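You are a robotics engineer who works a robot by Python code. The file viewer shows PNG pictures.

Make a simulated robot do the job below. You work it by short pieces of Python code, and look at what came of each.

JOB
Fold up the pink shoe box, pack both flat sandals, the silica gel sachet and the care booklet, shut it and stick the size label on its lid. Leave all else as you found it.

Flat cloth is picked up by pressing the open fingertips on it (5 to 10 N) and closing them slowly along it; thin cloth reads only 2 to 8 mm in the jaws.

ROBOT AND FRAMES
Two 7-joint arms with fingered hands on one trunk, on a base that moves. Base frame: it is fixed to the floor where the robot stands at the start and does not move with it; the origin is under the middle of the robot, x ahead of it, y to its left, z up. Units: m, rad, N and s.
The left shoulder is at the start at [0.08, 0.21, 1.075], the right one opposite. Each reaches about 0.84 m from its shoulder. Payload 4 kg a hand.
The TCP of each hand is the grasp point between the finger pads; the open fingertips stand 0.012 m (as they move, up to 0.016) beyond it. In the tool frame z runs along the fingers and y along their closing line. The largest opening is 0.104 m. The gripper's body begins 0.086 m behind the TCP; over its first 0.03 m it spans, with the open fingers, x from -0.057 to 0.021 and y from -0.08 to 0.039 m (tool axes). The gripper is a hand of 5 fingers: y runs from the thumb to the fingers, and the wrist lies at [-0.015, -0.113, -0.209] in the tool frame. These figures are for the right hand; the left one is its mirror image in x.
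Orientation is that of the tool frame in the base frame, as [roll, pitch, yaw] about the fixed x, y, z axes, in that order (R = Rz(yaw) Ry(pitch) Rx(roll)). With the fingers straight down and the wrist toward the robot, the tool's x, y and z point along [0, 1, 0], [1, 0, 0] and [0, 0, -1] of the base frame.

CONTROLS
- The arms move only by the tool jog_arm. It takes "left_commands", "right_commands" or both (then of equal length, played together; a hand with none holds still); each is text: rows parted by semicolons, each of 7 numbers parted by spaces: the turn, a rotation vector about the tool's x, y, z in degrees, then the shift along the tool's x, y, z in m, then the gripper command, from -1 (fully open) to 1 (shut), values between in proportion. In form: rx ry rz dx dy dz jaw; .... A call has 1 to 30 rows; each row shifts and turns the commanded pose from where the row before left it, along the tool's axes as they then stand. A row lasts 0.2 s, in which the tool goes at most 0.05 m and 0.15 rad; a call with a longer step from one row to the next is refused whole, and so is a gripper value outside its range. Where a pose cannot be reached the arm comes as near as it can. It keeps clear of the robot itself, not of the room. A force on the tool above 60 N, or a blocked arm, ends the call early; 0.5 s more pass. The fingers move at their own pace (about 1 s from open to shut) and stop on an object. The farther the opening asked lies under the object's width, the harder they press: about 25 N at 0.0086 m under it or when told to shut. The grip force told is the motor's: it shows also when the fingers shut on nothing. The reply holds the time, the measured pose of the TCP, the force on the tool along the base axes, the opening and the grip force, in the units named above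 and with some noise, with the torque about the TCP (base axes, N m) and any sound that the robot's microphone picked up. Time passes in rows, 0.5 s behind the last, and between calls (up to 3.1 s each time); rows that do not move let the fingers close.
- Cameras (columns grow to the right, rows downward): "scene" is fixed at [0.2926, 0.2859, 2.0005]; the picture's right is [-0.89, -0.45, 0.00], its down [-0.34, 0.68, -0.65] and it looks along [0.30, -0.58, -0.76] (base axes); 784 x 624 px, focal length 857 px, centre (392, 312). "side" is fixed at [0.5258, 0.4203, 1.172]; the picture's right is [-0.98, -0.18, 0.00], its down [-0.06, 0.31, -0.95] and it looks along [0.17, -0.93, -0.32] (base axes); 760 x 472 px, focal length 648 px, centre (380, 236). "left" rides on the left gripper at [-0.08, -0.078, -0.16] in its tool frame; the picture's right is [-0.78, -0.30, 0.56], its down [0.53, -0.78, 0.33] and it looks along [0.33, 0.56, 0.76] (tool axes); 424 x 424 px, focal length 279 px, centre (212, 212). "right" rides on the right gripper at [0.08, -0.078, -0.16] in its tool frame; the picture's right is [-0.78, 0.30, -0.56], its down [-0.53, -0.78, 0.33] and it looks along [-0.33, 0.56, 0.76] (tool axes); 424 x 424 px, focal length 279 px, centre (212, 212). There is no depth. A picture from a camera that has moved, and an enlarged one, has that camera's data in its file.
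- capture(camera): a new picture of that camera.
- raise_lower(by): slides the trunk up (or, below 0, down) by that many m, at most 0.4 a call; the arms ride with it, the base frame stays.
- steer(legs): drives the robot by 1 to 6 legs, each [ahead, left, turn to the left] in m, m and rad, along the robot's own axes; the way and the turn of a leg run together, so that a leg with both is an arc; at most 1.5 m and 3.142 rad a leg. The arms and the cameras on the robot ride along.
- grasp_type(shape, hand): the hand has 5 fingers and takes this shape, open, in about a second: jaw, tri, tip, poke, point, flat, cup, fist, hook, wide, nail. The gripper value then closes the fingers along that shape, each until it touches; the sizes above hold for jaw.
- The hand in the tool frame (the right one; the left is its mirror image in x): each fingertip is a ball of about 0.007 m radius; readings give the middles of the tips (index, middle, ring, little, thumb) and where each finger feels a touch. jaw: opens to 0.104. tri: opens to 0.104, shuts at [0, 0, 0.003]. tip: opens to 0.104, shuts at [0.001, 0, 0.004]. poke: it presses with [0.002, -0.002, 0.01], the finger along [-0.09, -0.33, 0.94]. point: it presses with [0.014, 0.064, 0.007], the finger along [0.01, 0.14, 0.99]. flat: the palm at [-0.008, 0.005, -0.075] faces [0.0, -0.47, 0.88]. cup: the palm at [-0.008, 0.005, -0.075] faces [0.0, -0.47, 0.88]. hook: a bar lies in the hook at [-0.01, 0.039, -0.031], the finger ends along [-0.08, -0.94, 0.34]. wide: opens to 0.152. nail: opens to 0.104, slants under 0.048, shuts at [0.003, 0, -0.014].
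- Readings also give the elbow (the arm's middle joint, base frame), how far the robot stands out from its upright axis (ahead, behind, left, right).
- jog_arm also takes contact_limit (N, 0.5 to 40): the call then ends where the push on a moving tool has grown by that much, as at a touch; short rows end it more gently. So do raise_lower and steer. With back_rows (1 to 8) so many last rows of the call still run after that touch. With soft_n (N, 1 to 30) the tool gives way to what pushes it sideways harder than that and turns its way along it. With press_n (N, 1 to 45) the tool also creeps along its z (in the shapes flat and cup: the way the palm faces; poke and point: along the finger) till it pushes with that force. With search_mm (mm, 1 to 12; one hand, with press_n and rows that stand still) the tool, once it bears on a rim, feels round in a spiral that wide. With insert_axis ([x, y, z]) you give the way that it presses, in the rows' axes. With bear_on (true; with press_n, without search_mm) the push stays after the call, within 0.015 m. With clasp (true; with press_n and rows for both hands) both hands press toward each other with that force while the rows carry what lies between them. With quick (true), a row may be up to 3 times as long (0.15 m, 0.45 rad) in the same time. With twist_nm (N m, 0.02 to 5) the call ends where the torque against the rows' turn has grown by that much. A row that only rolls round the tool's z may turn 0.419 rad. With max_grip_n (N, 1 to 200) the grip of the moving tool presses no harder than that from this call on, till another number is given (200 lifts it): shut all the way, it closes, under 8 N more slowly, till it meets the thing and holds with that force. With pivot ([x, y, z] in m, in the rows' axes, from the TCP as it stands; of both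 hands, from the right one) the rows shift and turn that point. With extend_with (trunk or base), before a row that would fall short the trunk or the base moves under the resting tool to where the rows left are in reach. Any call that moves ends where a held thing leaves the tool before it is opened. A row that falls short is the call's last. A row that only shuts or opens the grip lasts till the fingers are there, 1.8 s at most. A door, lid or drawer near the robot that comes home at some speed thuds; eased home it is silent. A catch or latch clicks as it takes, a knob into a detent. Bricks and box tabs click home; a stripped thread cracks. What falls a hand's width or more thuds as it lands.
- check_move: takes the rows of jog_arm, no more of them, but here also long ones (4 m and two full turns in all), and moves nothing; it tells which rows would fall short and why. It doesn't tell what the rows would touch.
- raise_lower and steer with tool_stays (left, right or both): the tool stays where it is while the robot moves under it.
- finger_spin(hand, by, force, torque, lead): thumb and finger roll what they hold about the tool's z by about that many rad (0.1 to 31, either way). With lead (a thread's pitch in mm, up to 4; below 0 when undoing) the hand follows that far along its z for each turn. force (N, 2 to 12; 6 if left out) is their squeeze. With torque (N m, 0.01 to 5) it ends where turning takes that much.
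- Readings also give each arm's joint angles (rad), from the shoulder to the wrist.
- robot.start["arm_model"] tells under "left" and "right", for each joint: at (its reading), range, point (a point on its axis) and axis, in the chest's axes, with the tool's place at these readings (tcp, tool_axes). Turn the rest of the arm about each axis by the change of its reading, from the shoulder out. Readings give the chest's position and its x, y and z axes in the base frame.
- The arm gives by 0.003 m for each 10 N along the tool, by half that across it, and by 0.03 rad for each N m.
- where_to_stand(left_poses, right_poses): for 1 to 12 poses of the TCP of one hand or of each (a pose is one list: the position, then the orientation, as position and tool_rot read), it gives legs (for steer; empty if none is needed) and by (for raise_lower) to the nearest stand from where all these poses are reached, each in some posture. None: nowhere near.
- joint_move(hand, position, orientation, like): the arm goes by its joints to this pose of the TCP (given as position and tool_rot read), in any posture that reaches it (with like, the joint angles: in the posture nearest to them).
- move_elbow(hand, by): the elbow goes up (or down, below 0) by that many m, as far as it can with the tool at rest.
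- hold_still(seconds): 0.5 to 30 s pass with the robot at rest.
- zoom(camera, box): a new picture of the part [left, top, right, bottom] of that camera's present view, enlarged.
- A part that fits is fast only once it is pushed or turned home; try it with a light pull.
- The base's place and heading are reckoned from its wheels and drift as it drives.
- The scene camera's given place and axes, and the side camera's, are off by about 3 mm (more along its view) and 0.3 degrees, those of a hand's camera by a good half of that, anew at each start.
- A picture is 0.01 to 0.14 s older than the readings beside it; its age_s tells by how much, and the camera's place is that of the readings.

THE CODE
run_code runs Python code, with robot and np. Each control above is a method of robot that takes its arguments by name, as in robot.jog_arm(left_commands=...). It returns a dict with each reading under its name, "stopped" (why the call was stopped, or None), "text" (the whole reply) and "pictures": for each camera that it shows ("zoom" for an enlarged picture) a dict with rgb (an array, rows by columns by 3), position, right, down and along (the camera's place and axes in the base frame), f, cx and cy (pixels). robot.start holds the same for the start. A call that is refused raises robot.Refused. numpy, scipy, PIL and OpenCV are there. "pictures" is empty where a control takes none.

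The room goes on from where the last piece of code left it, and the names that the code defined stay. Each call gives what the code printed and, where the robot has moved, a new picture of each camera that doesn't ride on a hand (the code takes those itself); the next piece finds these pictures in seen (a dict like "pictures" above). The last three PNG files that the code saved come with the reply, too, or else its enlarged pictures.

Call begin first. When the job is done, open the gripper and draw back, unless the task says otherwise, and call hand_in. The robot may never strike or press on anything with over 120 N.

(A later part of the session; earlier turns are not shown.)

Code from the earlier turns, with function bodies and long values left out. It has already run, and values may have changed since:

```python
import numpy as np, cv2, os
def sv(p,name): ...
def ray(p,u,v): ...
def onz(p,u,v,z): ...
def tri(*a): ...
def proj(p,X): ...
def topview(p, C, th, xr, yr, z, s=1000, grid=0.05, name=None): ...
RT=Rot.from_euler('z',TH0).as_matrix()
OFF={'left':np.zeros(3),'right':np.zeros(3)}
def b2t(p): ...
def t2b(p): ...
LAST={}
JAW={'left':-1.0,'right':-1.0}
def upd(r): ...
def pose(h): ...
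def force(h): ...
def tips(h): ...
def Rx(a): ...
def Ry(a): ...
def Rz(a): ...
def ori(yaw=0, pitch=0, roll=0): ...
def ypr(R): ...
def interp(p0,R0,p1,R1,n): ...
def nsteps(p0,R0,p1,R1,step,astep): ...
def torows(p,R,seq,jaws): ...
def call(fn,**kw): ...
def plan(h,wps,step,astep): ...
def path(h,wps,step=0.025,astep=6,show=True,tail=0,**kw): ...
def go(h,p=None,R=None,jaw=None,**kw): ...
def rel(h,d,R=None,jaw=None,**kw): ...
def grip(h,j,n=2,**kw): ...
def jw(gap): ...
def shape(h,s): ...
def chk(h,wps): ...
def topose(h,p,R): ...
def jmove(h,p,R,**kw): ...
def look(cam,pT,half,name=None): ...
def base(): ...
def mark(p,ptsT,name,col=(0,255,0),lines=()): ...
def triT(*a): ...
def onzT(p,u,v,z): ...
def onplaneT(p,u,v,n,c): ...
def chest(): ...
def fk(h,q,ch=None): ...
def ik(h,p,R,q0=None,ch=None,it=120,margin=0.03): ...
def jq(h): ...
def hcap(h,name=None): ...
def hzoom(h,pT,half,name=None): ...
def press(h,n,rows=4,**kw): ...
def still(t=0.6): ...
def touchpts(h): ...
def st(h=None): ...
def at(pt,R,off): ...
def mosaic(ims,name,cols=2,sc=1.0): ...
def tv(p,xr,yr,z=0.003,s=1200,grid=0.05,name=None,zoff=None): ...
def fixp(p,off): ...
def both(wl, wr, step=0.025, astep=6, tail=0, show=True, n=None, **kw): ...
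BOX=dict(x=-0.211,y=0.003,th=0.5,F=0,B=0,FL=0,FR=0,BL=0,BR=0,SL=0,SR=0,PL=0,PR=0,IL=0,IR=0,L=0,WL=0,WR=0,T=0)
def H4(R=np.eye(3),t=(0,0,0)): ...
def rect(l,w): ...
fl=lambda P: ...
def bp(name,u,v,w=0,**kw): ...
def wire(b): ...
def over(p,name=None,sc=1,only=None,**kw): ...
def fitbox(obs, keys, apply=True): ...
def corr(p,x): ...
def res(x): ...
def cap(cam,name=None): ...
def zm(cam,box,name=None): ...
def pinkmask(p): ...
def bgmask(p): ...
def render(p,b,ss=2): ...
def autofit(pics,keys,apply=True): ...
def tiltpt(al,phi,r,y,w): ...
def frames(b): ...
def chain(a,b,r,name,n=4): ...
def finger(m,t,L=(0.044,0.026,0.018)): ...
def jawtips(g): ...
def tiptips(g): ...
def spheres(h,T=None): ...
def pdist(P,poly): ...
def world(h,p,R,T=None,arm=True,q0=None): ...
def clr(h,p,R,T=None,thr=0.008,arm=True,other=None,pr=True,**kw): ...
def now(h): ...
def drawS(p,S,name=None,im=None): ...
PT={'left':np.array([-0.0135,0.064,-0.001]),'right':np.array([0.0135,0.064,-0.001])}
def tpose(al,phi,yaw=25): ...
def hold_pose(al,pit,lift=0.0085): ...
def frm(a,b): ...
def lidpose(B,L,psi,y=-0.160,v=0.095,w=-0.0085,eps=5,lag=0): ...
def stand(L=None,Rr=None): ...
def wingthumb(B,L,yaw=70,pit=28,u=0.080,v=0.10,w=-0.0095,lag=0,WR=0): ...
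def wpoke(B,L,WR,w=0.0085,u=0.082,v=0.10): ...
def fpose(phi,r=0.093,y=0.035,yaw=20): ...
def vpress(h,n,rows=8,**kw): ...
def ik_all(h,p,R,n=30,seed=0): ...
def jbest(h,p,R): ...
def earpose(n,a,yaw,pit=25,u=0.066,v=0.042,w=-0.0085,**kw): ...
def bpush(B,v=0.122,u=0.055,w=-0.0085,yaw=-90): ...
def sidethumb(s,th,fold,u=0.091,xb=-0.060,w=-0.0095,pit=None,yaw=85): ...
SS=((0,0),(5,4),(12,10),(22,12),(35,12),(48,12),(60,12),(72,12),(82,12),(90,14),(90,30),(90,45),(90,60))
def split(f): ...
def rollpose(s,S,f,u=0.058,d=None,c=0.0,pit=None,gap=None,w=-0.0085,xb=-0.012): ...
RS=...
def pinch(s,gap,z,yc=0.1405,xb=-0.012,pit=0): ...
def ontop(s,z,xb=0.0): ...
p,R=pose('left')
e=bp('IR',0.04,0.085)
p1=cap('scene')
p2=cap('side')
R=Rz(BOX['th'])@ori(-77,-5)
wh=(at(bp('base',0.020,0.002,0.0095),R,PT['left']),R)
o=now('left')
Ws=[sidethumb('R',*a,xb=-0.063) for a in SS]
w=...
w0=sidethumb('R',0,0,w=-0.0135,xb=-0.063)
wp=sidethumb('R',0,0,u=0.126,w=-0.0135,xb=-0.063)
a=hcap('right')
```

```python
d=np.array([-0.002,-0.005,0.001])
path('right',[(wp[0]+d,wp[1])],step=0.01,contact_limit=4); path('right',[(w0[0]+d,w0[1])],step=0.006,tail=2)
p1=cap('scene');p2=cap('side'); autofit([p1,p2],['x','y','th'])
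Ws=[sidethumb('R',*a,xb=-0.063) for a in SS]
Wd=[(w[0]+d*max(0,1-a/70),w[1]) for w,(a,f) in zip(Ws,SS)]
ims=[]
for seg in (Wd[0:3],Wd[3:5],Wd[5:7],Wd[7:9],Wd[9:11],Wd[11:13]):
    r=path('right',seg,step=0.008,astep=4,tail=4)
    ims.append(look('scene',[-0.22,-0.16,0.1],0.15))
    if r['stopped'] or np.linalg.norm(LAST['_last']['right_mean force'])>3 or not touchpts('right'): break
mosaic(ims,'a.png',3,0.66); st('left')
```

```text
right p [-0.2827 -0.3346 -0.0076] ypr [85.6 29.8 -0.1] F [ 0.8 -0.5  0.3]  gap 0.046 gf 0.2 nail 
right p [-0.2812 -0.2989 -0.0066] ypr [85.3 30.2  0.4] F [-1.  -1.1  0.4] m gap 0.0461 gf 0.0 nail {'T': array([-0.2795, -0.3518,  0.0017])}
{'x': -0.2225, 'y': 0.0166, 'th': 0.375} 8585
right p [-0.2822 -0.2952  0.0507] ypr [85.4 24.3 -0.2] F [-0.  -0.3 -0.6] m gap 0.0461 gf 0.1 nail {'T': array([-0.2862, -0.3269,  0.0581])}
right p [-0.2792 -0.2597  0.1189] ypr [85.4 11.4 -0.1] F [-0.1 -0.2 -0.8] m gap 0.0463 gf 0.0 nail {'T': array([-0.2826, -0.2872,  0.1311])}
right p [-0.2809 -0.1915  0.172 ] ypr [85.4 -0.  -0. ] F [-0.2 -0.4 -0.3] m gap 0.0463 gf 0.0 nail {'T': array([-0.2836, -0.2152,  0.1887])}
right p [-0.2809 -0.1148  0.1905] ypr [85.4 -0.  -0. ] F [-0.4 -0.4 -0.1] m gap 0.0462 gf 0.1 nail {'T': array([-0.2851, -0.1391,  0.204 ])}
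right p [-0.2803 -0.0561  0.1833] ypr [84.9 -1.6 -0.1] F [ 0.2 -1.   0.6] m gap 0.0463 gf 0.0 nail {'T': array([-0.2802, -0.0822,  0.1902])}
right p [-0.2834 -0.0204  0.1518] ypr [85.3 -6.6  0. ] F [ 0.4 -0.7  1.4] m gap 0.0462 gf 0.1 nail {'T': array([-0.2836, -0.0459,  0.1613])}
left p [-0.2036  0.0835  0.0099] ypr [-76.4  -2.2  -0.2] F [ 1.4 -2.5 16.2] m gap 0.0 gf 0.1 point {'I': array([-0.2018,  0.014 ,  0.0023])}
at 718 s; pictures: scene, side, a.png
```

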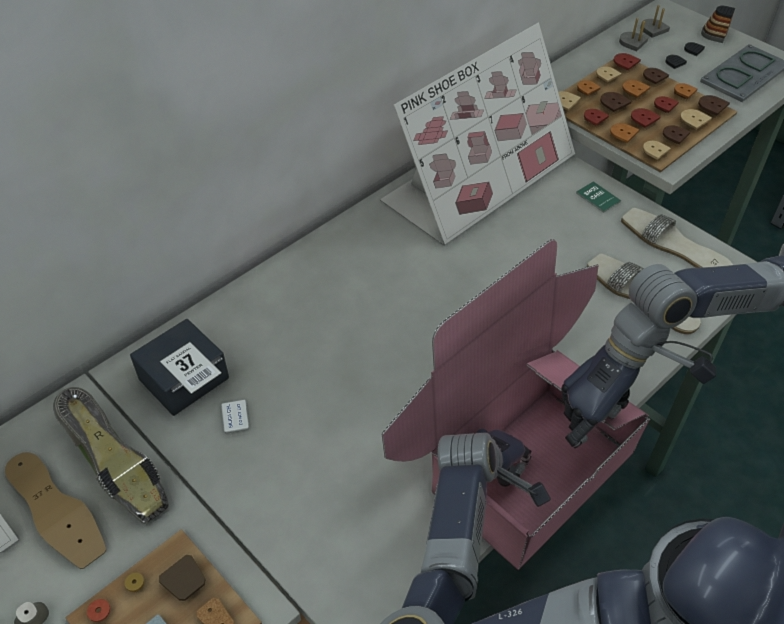

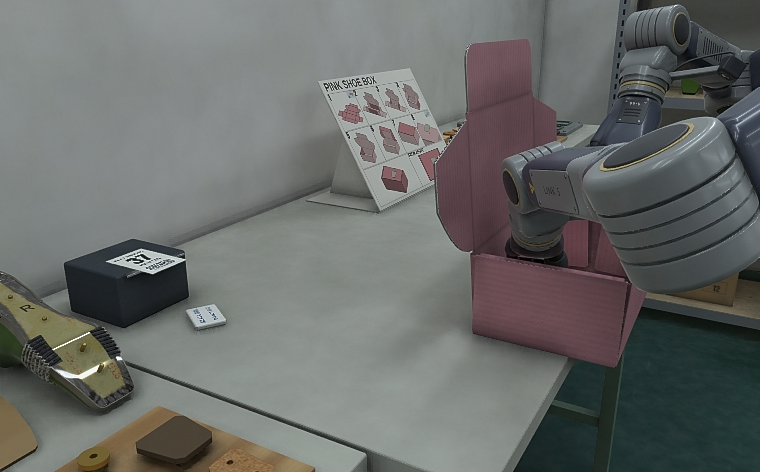

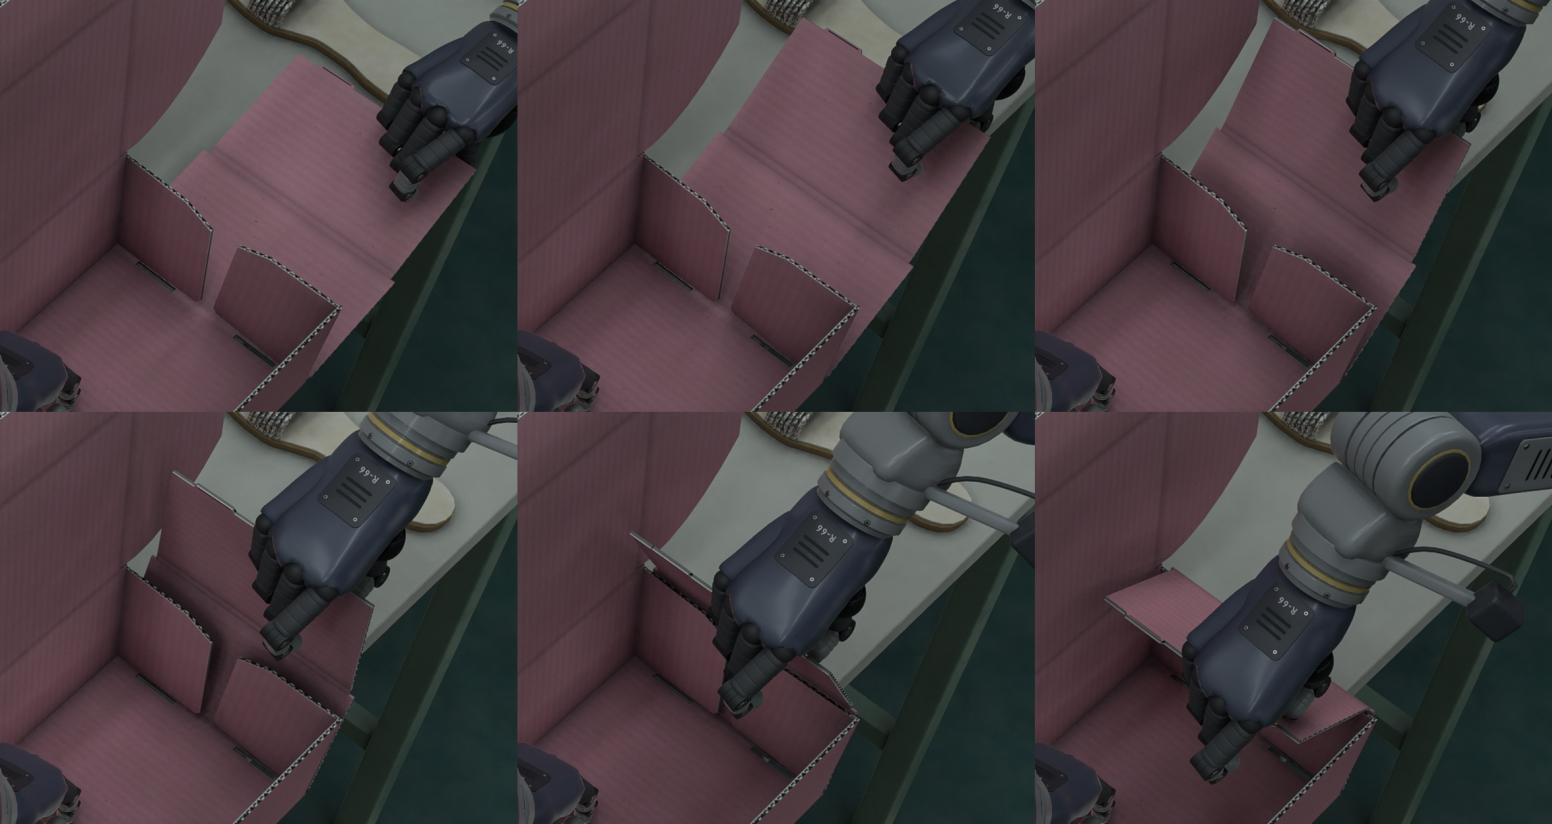

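```python
path('right',[sidethumb('R',*x,xb=-0.063) for x in ((90,45),(85,36),(76,32),(66,30),(58,28))],step=0.012,tail=2)
BOX.update(SR=62,PR=32,IR=5)
rel('right',[0,-0.03,0.05]); go('right',[-0.24,-0.28,0.24],ori(85,30)); shape('right','jaw')
p1=cap('scene');p2=cap('side'); autofit([p1,p2],['x','y','th','B','SR','PR'])
o=now('left'); WR_=[]
for S,f,k in RS:
    w,g,b=rollpose('R',S,f,**k); WR_.append(w)
wp=rollpose('R',62,37,pit=55,gap=0.085,w=-0.035)[0]
r=chk('right',[wp]+WR_)
ims=[over(p1)]
if 'every row' in r['text']:
    path('right',[(wp[0]+[0,-0.01,0.03],wp[1],wp[2]),wp])
    for seg in (WR_[0:3],WR_[3:5],WR_[5:6],WR_[6:7],WR_[7:8]):
        r=path('right',seg,step=0.006,astep=3,tail=4)
        ims.append(look('scene',[-0.22,-0.1,0.08],0.12))
        if r['stopped'] or np.linalg.norm(LAST['_last']['right_mean force'])>6: break
mosaic(ims,'a.png',3,0.66); st('left')
```

```text
right p [-0.2788 -0.1724  0.1754] ypr [85.5  0.3 -0.1] F [ 0.1  0.1 -0.2] m gap 0.0463 gf 0.0 nail 
right p [-0.2785 -0.2014  0.2267] ypr [85.5  0.1 -0.2] F [ 0.6  0.3 -0.8]  gap 0.0463 gf 0.1 nail 
right p [-0.2396 -0.2788  0.2393] ypr [85.  30.2  0.3] F [-0.1  0.3 -1. ]  gap 0.0463 gf 0.0 nail 
{'x': -0.2225, 'y': 0.0166, 'th': 0.4375, 'B': 85.0, 'SR': 56.25, 'PR': 28.0} 10625
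every row is in reach
right fingertips at the last pose, as now bent (base frame): [[0.364, -0.53, 0.827], [0.38, -0.533, 0.826], [0.397, -0.538, 0.83], [0.41, -0.547, 0.849], [0.331, -0.642, 0.824]]
right p [-0.2338 -0.2349  0.1257] ypr [90.5 54.8  0.1] F [-0.4  0.4 -0.2]  gap 0.0861 gf 0.0 jaw 
right p [-0.2321 -0.122   0.1244] ypr [90.2 52.5  0.2] F [-0.4 -1.3  0.3] m gap 0.0876 gf 0.1 jaw {'M': array([-0.2238, -0.0798,  0.1589])}
right p [-0.233  -0.106   0.1124] ypr [90.4 33.8 -0.3] F [-0.1 -1.3  1.7] m gap 0.0762 gf 0.2 jaw {'M': array([-0.2238, -0.0611,  0.1287])}
right p [-0.2344 -0.1011  0.1009] ypr [90.4 27.8  0.1] F [ 0.1 -0.8  1.3] m gap 0.0699 gf 0.1 jaw {'M': array([-0.2233, -0.057 ,  0.111 ])}
right p [-0.2339 -0.1008  0.0907] ypr [90.7 21.   0.1] F [-0.3 -0.3  1.7] m gap 0.0652 gf 0.1 jaw {'M': array([-0.223 , -0.0594,  0.093 ])}
right p [-0.2329 -0.1022  0.0806] ypr [90.5 15.8 -0.1] F [-0.  -0.5  3.5] m gap 0.055 gf 0.7 jaw {'I': array([-0.2395, -0.0707,  0.0811]), 'M': array([-0.2211, -0.0693,  0.0815]), 'R': array([-0.2059, -0.0748,  0.0839]), 'T': array([-0.2327, -0.1287,  0.0683])}
left p [-0.204   0.0835  0.01  ] ypr [-76.3  -2.4  -0.1] F [ 1.4 -2.  15.6] m gap 0.0958 gf 0.1 point {'I': array([-0.2032,  0.0139,  0.0026])}
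at 745 s; pictures: scene, side, a.png
```

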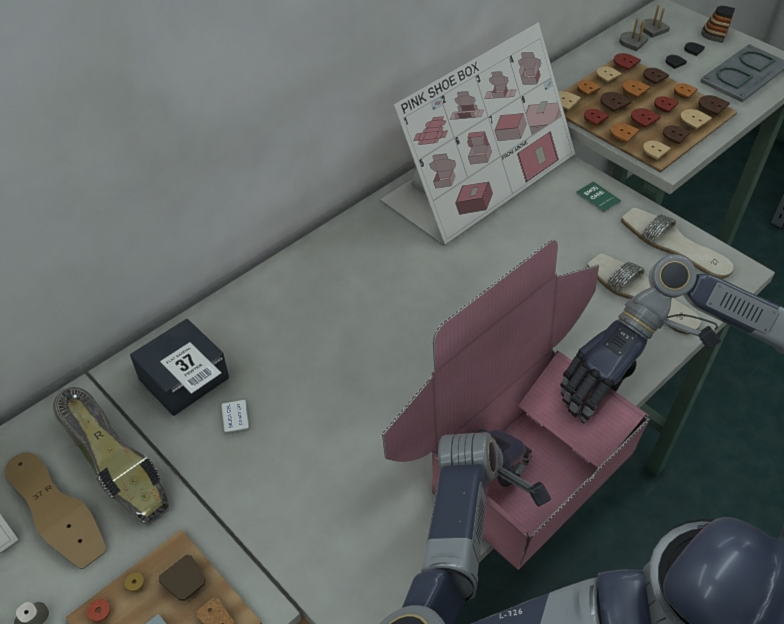

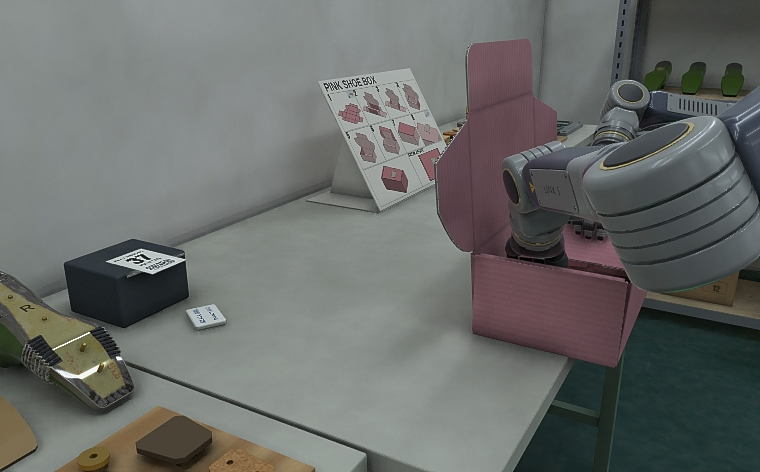

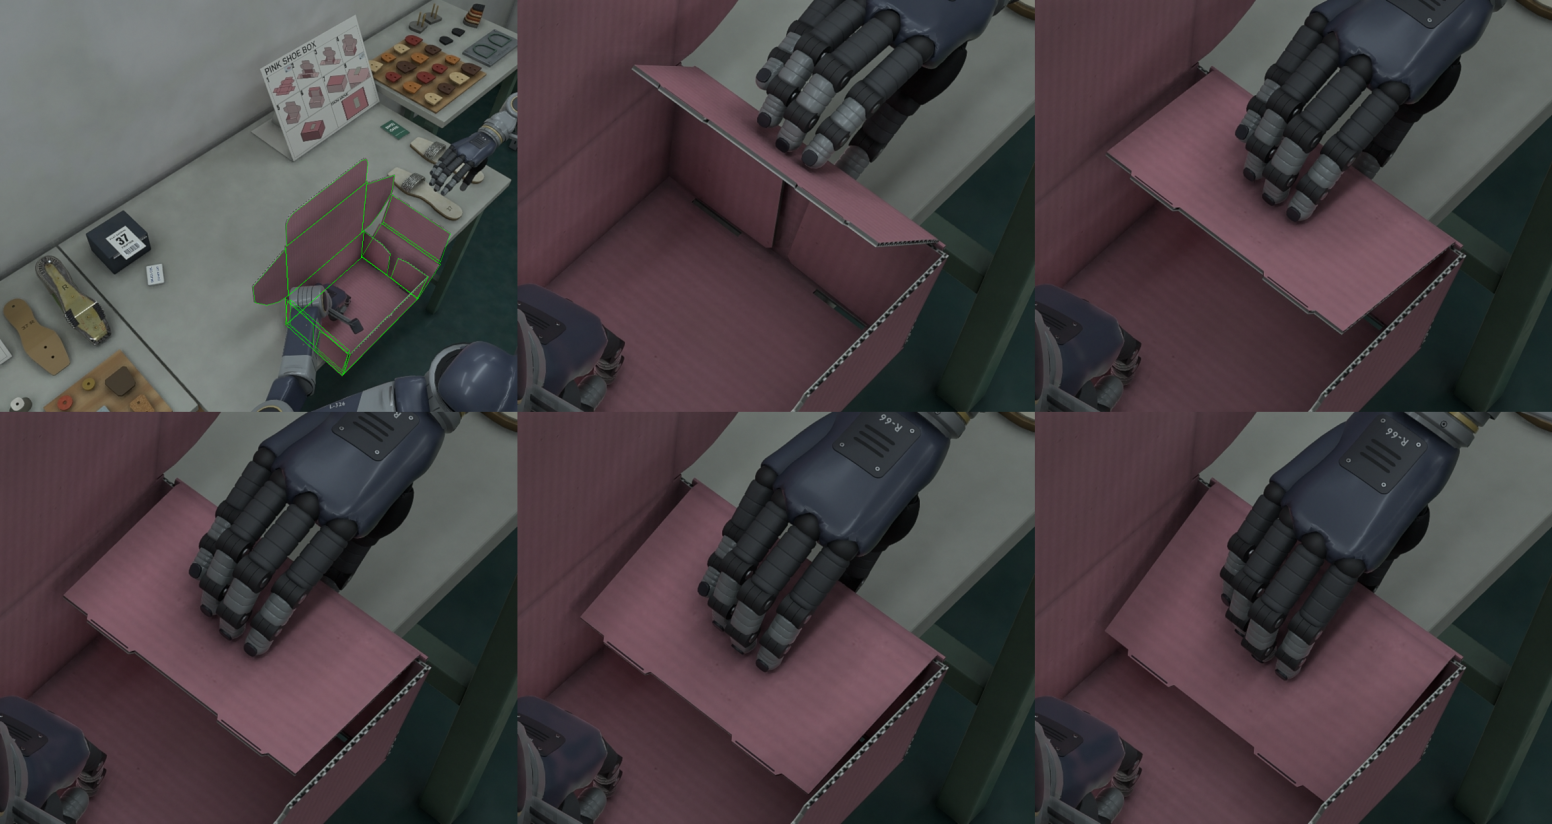

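```python
ims=[]
for seg in (WR_[8:9],WR_[9:10],WR_[10:11],WR_[11:12]):
    r=path('right',[(w[0]+[0,-0.001,0.001],w[1],w[2]) for w in seg],step=0.004,astep=2,tail=4)
    if r['stopped'] or np.linalg.norm(LAST['_last']['right_mean force'])>9: break
else:
    ims.append(hzoom('left',bp('base',0,-0.135,0.01),0.09))
    r=path('right',[pinch('R',0.012,0.0515,0.139,pit=1.5)],step=0.002,astep=1,tail=4)
    r=path('right',[pinch('R',0.003,0.052,0.1405,pit=0.5)],step=0.002,astep=1,tail=4)
    grip('right',1.0,3)
    ims.append(hzoom('left',bp('base',0,-0.135,0.01),0.09))
ims.append(hcap('left')); mosaic(ims,'a.png',3,1.2); st('left')
```

```text
right p [-0.2344 -0.1057  0.0712] ypr [90.4 10.6  0.1] F [ 0.2 -0.8  2.7] m gap 0.0466 gf 0.5 jaw {'I': array([-0.241 , -0.078 ,  0.0677]), 'M': array([-0.2247, -0.0777,  0.0693]), 'T': array([-0.234 , -0.1295,  0.0618])}
right p [-0.233  -0.111   0.0603] ypr [90.5  6.5  0.3] F [-0.6 -2.1  3.4] m gap 0.0369 gf 1.2 jaw {'I': array([-0.2389, -0.0902,  0.0568]), 'M': array([-0.2222, -0.0901,  0.0569]), 'R': array([-0.2065, -0.0918,  0.0605]), 'T': array([-0.2338, -0.1293,  0.0546])}
right p [-0.2346 -0.1149  0.0555] ypr [90.3  4.6 -0.3] F [ 0.1 -3.   3. ] m gap 0.0318 gf 5.8 jaw {'I': array([-0.241 , -0.0985,  0.0517]), 'M': array([-0.223 , -0.0985,  0.0519]), 'T': array([-0.235 , -0.129 ,  0.0512])}
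right p [-0.2333 -0.116   0.0525] ypr [90.9  2.8  0.1] F [-2.7  0.2  8.7] m gap 0.0249 gf 17.2 jaw {'I': array([-0.2397, -0.1016,  0.0501]), 'M': array([-0.2226, -0.1027,  0.0503]), 'R': array([-0.2063, -0.1024,  0.0518]), 'T': array([-0.2339, -0.127 ,  0.0503])}
left p [-0.2036  0.0846  0.011 ] ypr [-76.3  -2.4  -0.2] F [ 0.9  0.7 15.8] m gap 0.0962 gf 0.0 point {'I': array([-0.2035,  0.0157,  0.0031])}
at 752 s; pictures: scene, side, a.png
```

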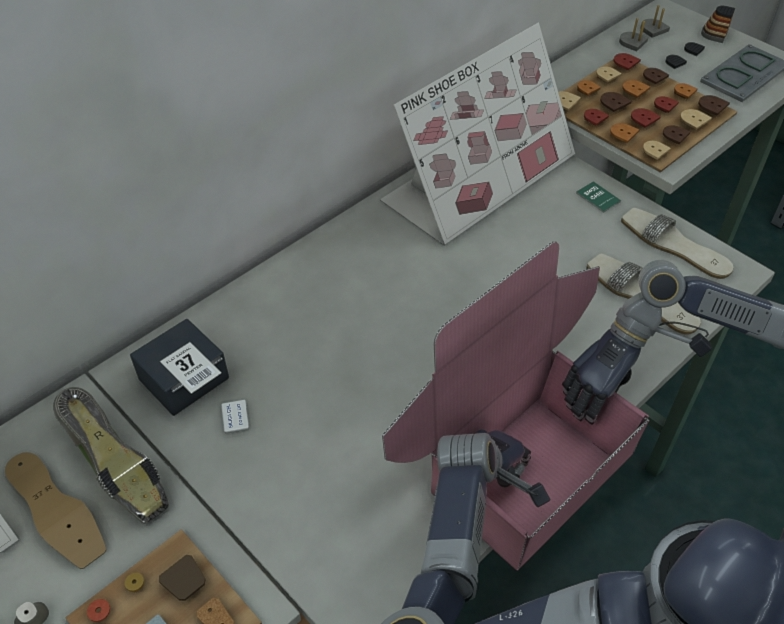

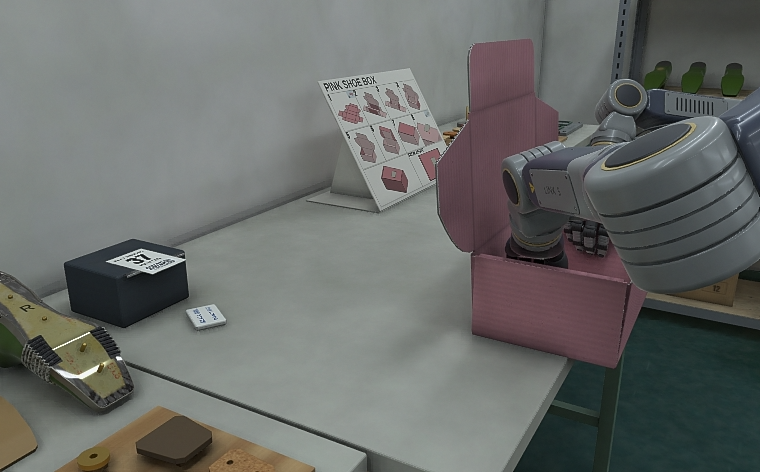

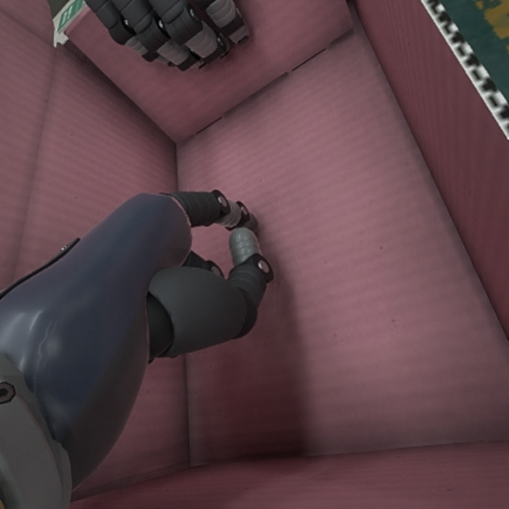

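```python
r=path('right',[pinch('R',0.012,0.056,0.138,pit=1.5)],step=0.002,astep=1,tail=4)
ims=[hzoom('left',bp('base',0,-0.135,0.01),0.09)]
p,R=pose('right'); w=pinch('R',0.003,p[2],0.1405,pit=0.5)
r=path('right',[w],step=0.002,astep=1,tail=4)
grip('right',1.0,3)
ims.append(hzoom('left',bp('base',0,-0.135,0.01),0.09)); mosaic(ims,'a.png',3,1.5)
```

```text
right p [-0.2327 -0.1208  0.0525] ypr [90.2  1.4 -0.1] F [0.  5.2 2.7] m gap 0.0205 gf 25.0 jaw {'I': array([-0.2386, -0.1078,  0.0491]), 'M': array([-0.2214, -0.1088,  0.0498]), 'R': array([-0.2053, -0.1081,  0.0533]), 'L': array([-0.1905, -0.11  ,  0.0641]), 'T': array([-0.2325, -0.129 ,  0.0505])}
right p [-0.2345 -0.1227  0.0534] ypr [90.5  0.9 -0. ] F [1.3 6.8 1.8] m gap 0.0196 gf 24.8 jaw {'I': array([-0.2415, -0.1101,  0.0496]), 'M': array([-0.2241, -0.1099,  0.0508]), 'R': array([-0.2065, -0.111 ,  0.0533]), 'L': array([-0.1929, -0.1127,  0.0657]), 'T': array([-0.2344, -0.1292,  0.0525])}
right p [-0.2345 -0.1229  0.0534] ypr [90.6  0.9  0. ] F [1.6 6.8 2. ] m gap 0.0192 gf 24.7 jaw {'I': array([-0.2415, -0.1114,  0.0505]), 'M': array([-0.2243, -0.1109,  0.0503]), 'R': array([-0.2075, -0.1117,  0.0538]), 'L': array([-0.1925, -0.1124,  0.0657]), 'T': array([-0.235 , -0.1295,  0.0512])}
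at 757 s; pictures: scene, side, a.png
```

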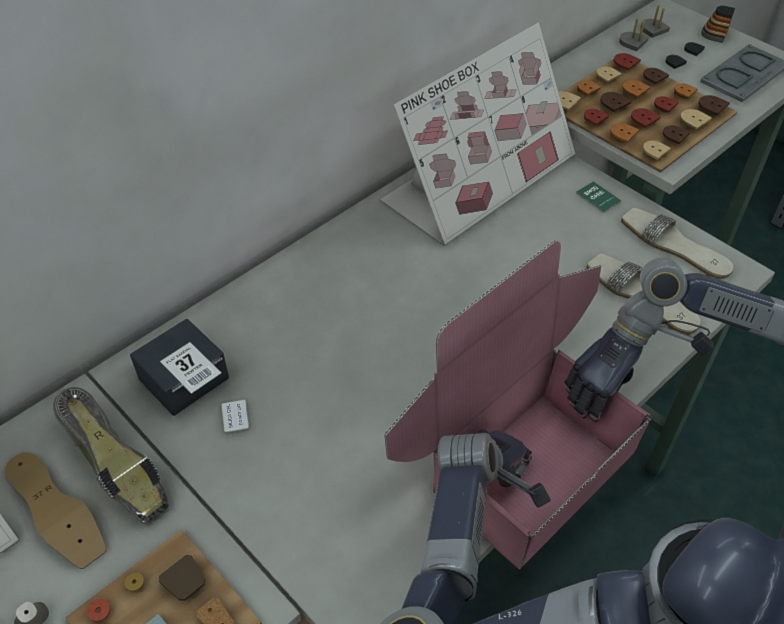

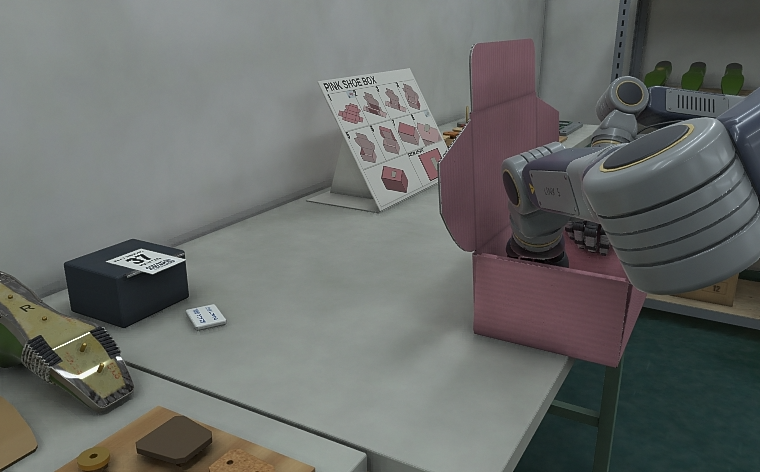

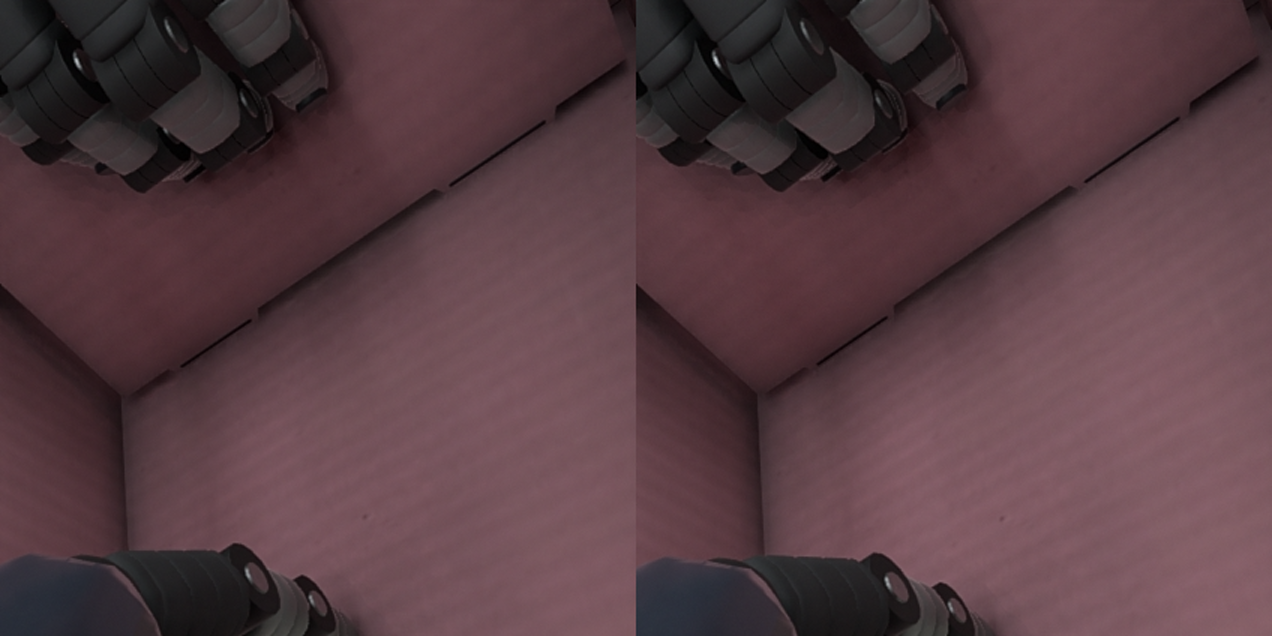

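```python
import inspect
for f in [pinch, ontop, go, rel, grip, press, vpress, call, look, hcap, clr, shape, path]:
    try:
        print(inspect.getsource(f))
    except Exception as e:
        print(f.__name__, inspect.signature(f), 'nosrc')
print(BOX)
print(pose('right'), pose('left'))
```

```text
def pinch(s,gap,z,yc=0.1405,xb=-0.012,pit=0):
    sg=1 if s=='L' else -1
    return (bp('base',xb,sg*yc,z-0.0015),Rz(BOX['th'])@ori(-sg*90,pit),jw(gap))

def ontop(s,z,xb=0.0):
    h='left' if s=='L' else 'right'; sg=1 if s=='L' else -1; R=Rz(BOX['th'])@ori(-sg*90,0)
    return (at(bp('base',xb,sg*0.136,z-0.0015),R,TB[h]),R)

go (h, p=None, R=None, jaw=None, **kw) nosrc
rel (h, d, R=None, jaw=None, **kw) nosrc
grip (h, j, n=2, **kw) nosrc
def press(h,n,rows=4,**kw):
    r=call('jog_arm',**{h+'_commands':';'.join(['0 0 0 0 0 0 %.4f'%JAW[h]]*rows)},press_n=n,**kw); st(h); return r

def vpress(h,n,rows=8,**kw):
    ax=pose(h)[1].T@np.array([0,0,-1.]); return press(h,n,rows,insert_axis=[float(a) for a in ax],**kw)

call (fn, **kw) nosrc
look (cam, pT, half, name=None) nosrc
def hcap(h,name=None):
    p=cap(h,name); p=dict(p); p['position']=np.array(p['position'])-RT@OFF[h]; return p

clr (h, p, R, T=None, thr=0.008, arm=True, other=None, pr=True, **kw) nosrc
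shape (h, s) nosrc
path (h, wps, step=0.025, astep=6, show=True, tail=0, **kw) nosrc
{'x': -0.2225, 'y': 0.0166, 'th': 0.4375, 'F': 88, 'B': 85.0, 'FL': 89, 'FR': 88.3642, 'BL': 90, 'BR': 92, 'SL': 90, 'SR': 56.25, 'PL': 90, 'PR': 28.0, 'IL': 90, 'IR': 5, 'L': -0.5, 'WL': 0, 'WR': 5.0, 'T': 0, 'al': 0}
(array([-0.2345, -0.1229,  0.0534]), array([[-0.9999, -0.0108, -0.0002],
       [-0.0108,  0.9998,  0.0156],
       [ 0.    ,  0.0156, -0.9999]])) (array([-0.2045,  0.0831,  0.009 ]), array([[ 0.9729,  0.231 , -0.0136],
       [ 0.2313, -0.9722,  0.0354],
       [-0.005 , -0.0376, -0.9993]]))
at 757 s; pictures: none, as the robot has not moved
```

```python
a=look('scene',(-0.2225,-0.1,0.05),0.16,'a.png')
b=look('side',(-0.2225,-0.1,0.05),0.16,'b.png')
c=hcap('left','c.png')
print(tips('right'))
```

```text
[[-0.2417 -0.1065  0.0512]
 [-0.2238 -0.1075  0.0512]
 [-0.2077 -0.1076  0.0533]
 [-0.1935 -0.108   0.0663]
 [-0.234  -0.1349  0.0505]]
at 757 s; pictures: a.png, b.png, c.png
```

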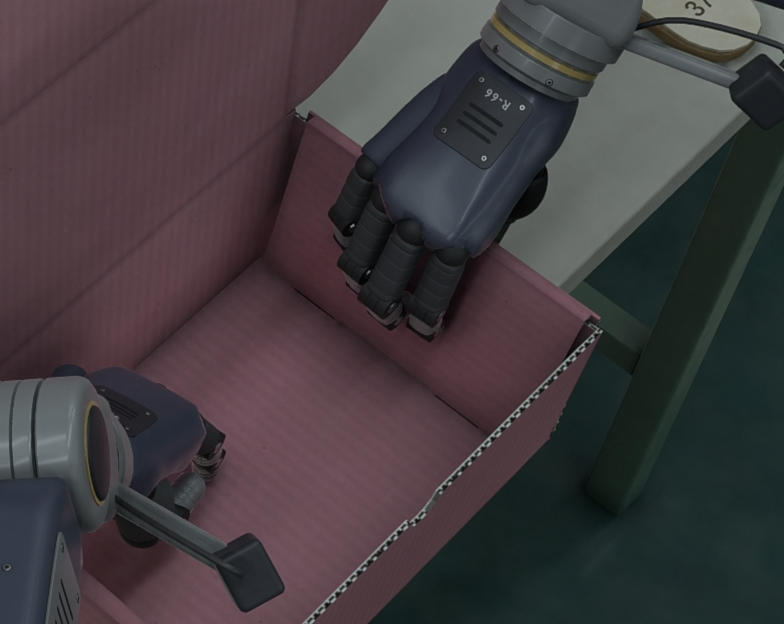

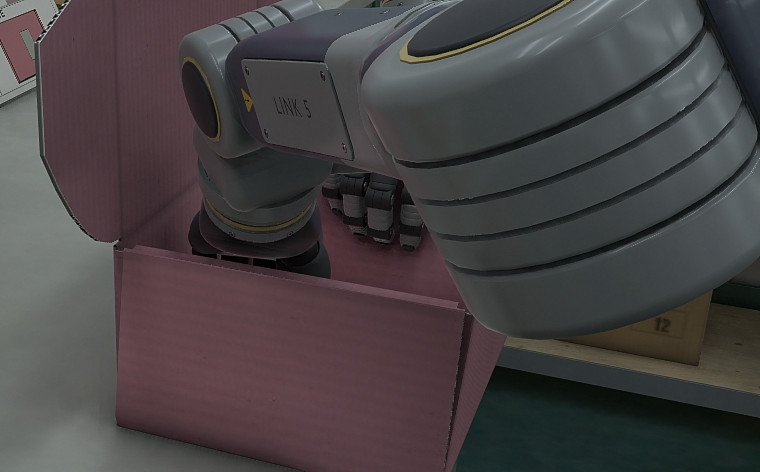

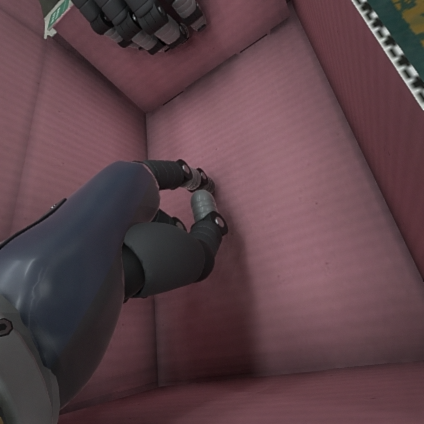

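```python
a=zm('left',[140,0,300,140],'a.png')
b=look('scene',(-0.2225,-0.11,0.0),0.08,'b.png')
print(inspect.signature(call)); r=call('hold_still',seconds=1); print(r['text'])
```

```text
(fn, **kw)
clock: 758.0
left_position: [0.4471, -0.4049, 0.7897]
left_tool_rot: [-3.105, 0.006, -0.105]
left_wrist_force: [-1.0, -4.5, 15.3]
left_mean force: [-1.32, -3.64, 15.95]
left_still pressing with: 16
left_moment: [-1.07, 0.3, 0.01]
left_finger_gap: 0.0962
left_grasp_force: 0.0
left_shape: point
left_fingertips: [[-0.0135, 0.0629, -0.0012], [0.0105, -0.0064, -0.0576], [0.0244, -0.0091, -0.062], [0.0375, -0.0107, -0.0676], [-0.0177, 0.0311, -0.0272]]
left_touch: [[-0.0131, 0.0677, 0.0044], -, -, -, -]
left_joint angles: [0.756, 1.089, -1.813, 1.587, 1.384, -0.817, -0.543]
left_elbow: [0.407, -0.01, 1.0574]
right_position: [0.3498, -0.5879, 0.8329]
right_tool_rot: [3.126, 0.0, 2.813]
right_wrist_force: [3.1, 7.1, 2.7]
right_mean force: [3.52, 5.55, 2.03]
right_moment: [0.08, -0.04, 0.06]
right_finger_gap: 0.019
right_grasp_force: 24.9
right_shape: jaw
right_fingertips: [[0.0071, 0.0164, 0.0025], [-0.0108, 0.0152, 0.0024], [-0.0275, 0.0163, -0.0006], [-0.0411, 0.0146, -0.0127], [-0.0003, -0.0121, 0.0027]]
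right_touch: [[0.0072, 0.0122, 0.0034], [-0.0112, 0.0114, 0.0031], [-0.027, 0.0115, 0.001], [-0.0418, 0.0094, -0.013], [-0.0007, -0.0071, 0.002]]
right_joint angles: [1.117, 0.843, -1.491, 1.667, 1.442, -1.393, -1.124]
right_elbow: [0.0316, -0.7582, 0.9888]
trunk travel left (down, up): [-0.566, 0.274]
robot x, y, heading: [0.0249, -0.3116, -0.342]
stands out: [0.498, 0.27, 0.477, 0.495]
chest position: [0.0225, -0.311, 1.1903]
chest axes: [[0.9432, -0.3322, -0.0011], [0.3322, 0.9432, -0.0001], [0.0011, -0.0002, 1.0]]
at 758 s; pictures: scene, side, a.png, b.png
```

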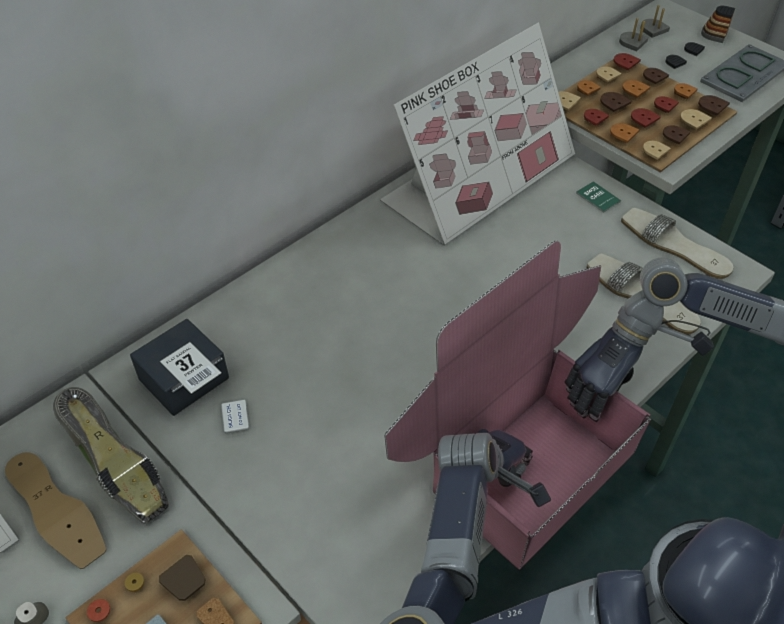

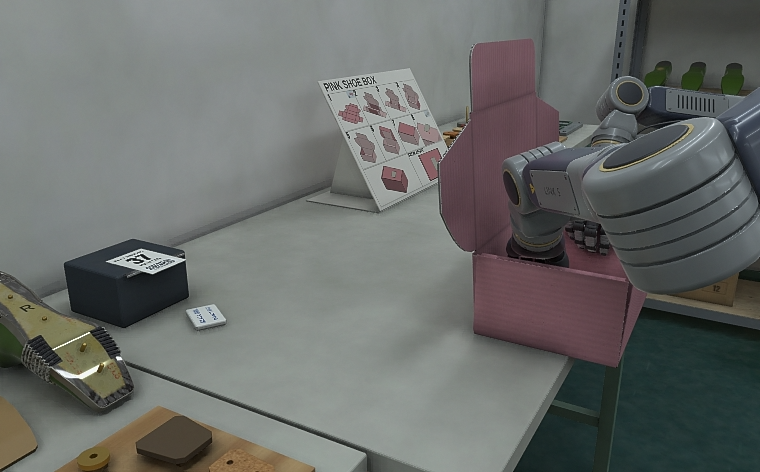

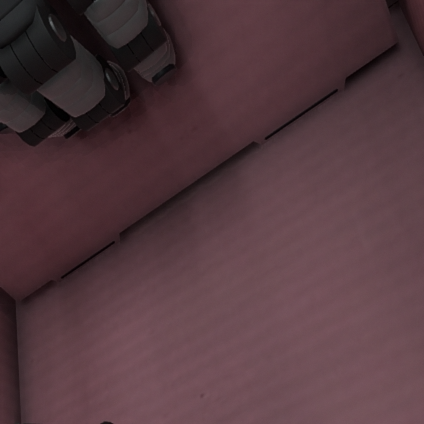

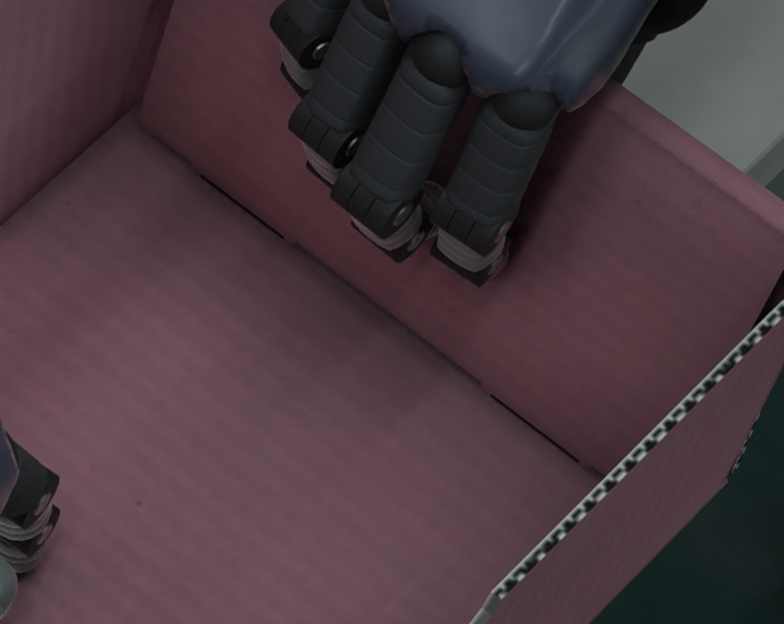

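```python
for uv in [(201,175),(284,237),(491,395),(579,460),(135,110),(300,245),(480,380)]:
    print(uv, onzT(b,*uv,0.003))
for uv in [(62,277),(114,242),(265,138),(337,90),(20,301),(120,238),(255,142),(397,44)]:
    print(uv, onzT(hz:=dict(a,position=np.array(a['position'])-RT@OFF['left']),*uv,0.003))
print(bp('base',0,-0.1435,0),bp('base',0,-0.135,0))
c=hcap('right','c.png')
print(JAW)
```

```text
(201, 175) [-0.1613 -0.1049  0.003 ]
(284, 237) [-0.1885 -0.1054  0.003 ]
(491, 395) [-0.2549 -0.1059  0.003 ]
(579, 460) [-0.2818 -0.1066  0.003 ]
(135, 110) [-0.1362 -0.1083  0.003 ]
(300, 245) [-0.1929 -0.1065  0.003 ]
(480, 380) [-0.2502 -0.1074  0.003 ]
(62, 277) [-0.1615 -0.1038  0.003 ]
(114, 242) [-0.1884 -0.1038  0.003 ]
(265, 138) [-0.256  -0.1049  0.003 ]
(337, 90) [-0.2834 -0.1047  0.003 ]
(20, 301) [-0.1381 -0.1062  0.003 ]
(120, 238) [-0.1914 -0.1038  0.003 ]
(255, 142) [-0.2522 -0.1062  0.003 ]
(397, 44) [-0.305 -0.107  0.003]
[-0.2214 -0.1269  0.0015] [-0.2215 -0.1184  0.0015]
{'left': -1.0, 'right': 1.0}
at 758 s; pictures: c.png
```

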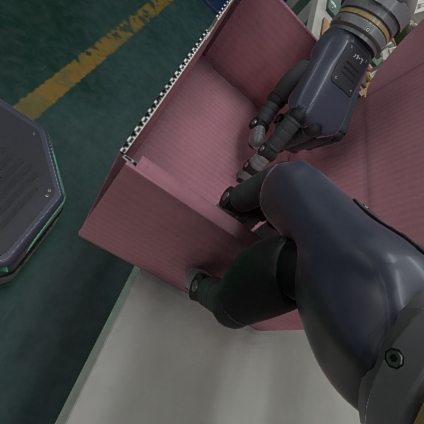

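```python
grip('right',jw(0.032),3)
p,R=pose('right')
r=go('right',np.array([-0.2345,-0.122,0.038]),R,jw(0.032),step=0.005,contact_limit=3)
print(touchpts('right'))
```

```text
right p [-0.2347 -0.123   0.0531] ypr [90.6  1.2 -0.1] F [0.2 0.  0.1] m gap 0.032 gf 0.0 jaw 
right p [-0.2332 -0.1284  0.0358] ypr [90.   0.5  0.1] F [0.2 0.1 0.5]  gap 0.032 gf 0.1 jaw 
None
at 762 s; pictures: scene, side
```

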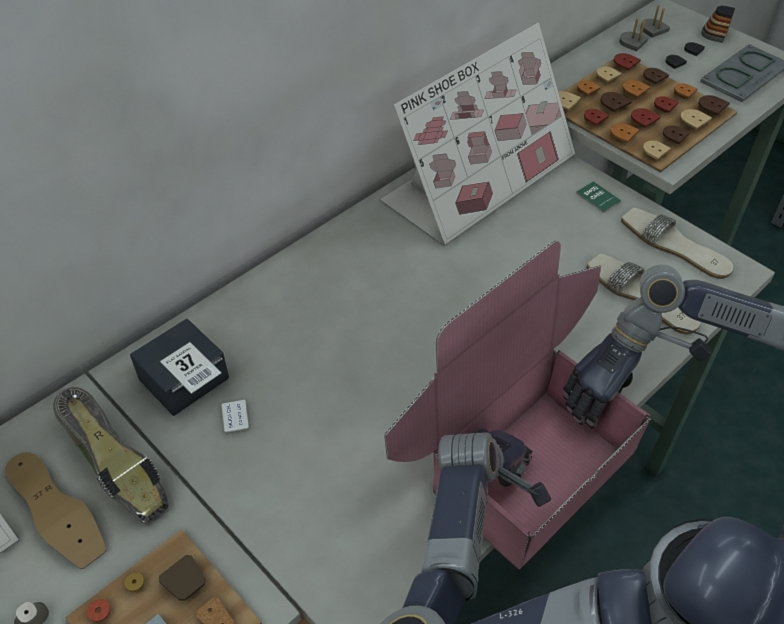

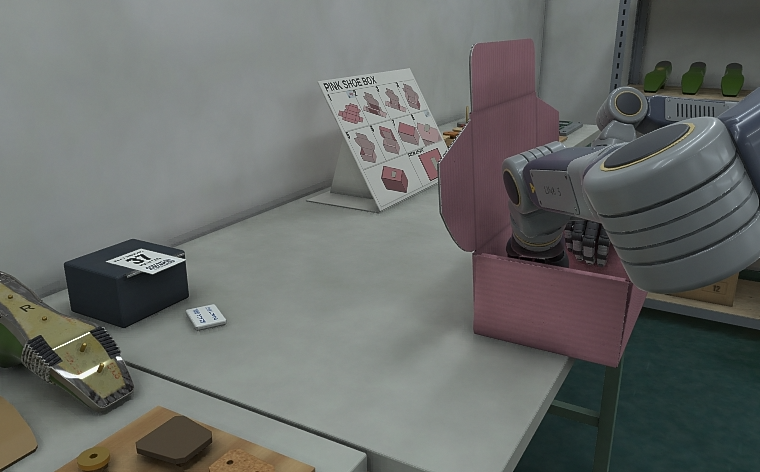

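```python
b=look('scene',(-0.2225,-0.11,0.0),0.08,'b.png')
a=zm('left',[140,0,300,140],'a.png')
still('right') if False else None
r=call('hold_still',seconds=0.6); st('right'); st('left'); print(tips('right'))
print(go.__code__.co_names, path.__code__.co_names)
```

```text
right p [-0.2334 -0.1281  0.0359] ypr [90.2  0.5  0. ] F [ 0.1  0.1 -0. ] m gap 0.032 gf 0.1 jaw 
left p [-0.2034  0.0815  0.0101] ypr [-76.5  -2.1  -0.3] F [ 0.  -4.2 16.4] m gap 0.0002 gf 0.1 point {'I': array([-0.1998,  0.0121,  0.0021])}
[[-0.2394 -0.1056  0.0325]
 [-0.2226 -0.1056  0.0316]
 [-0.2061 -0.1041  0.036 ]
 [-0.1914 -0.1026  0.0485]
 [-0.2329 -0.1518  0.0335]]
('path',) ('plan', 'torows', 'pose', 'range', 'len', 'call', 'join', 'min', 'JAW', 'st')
at 762 s; pictures: scene, side, b.png, a.png
```

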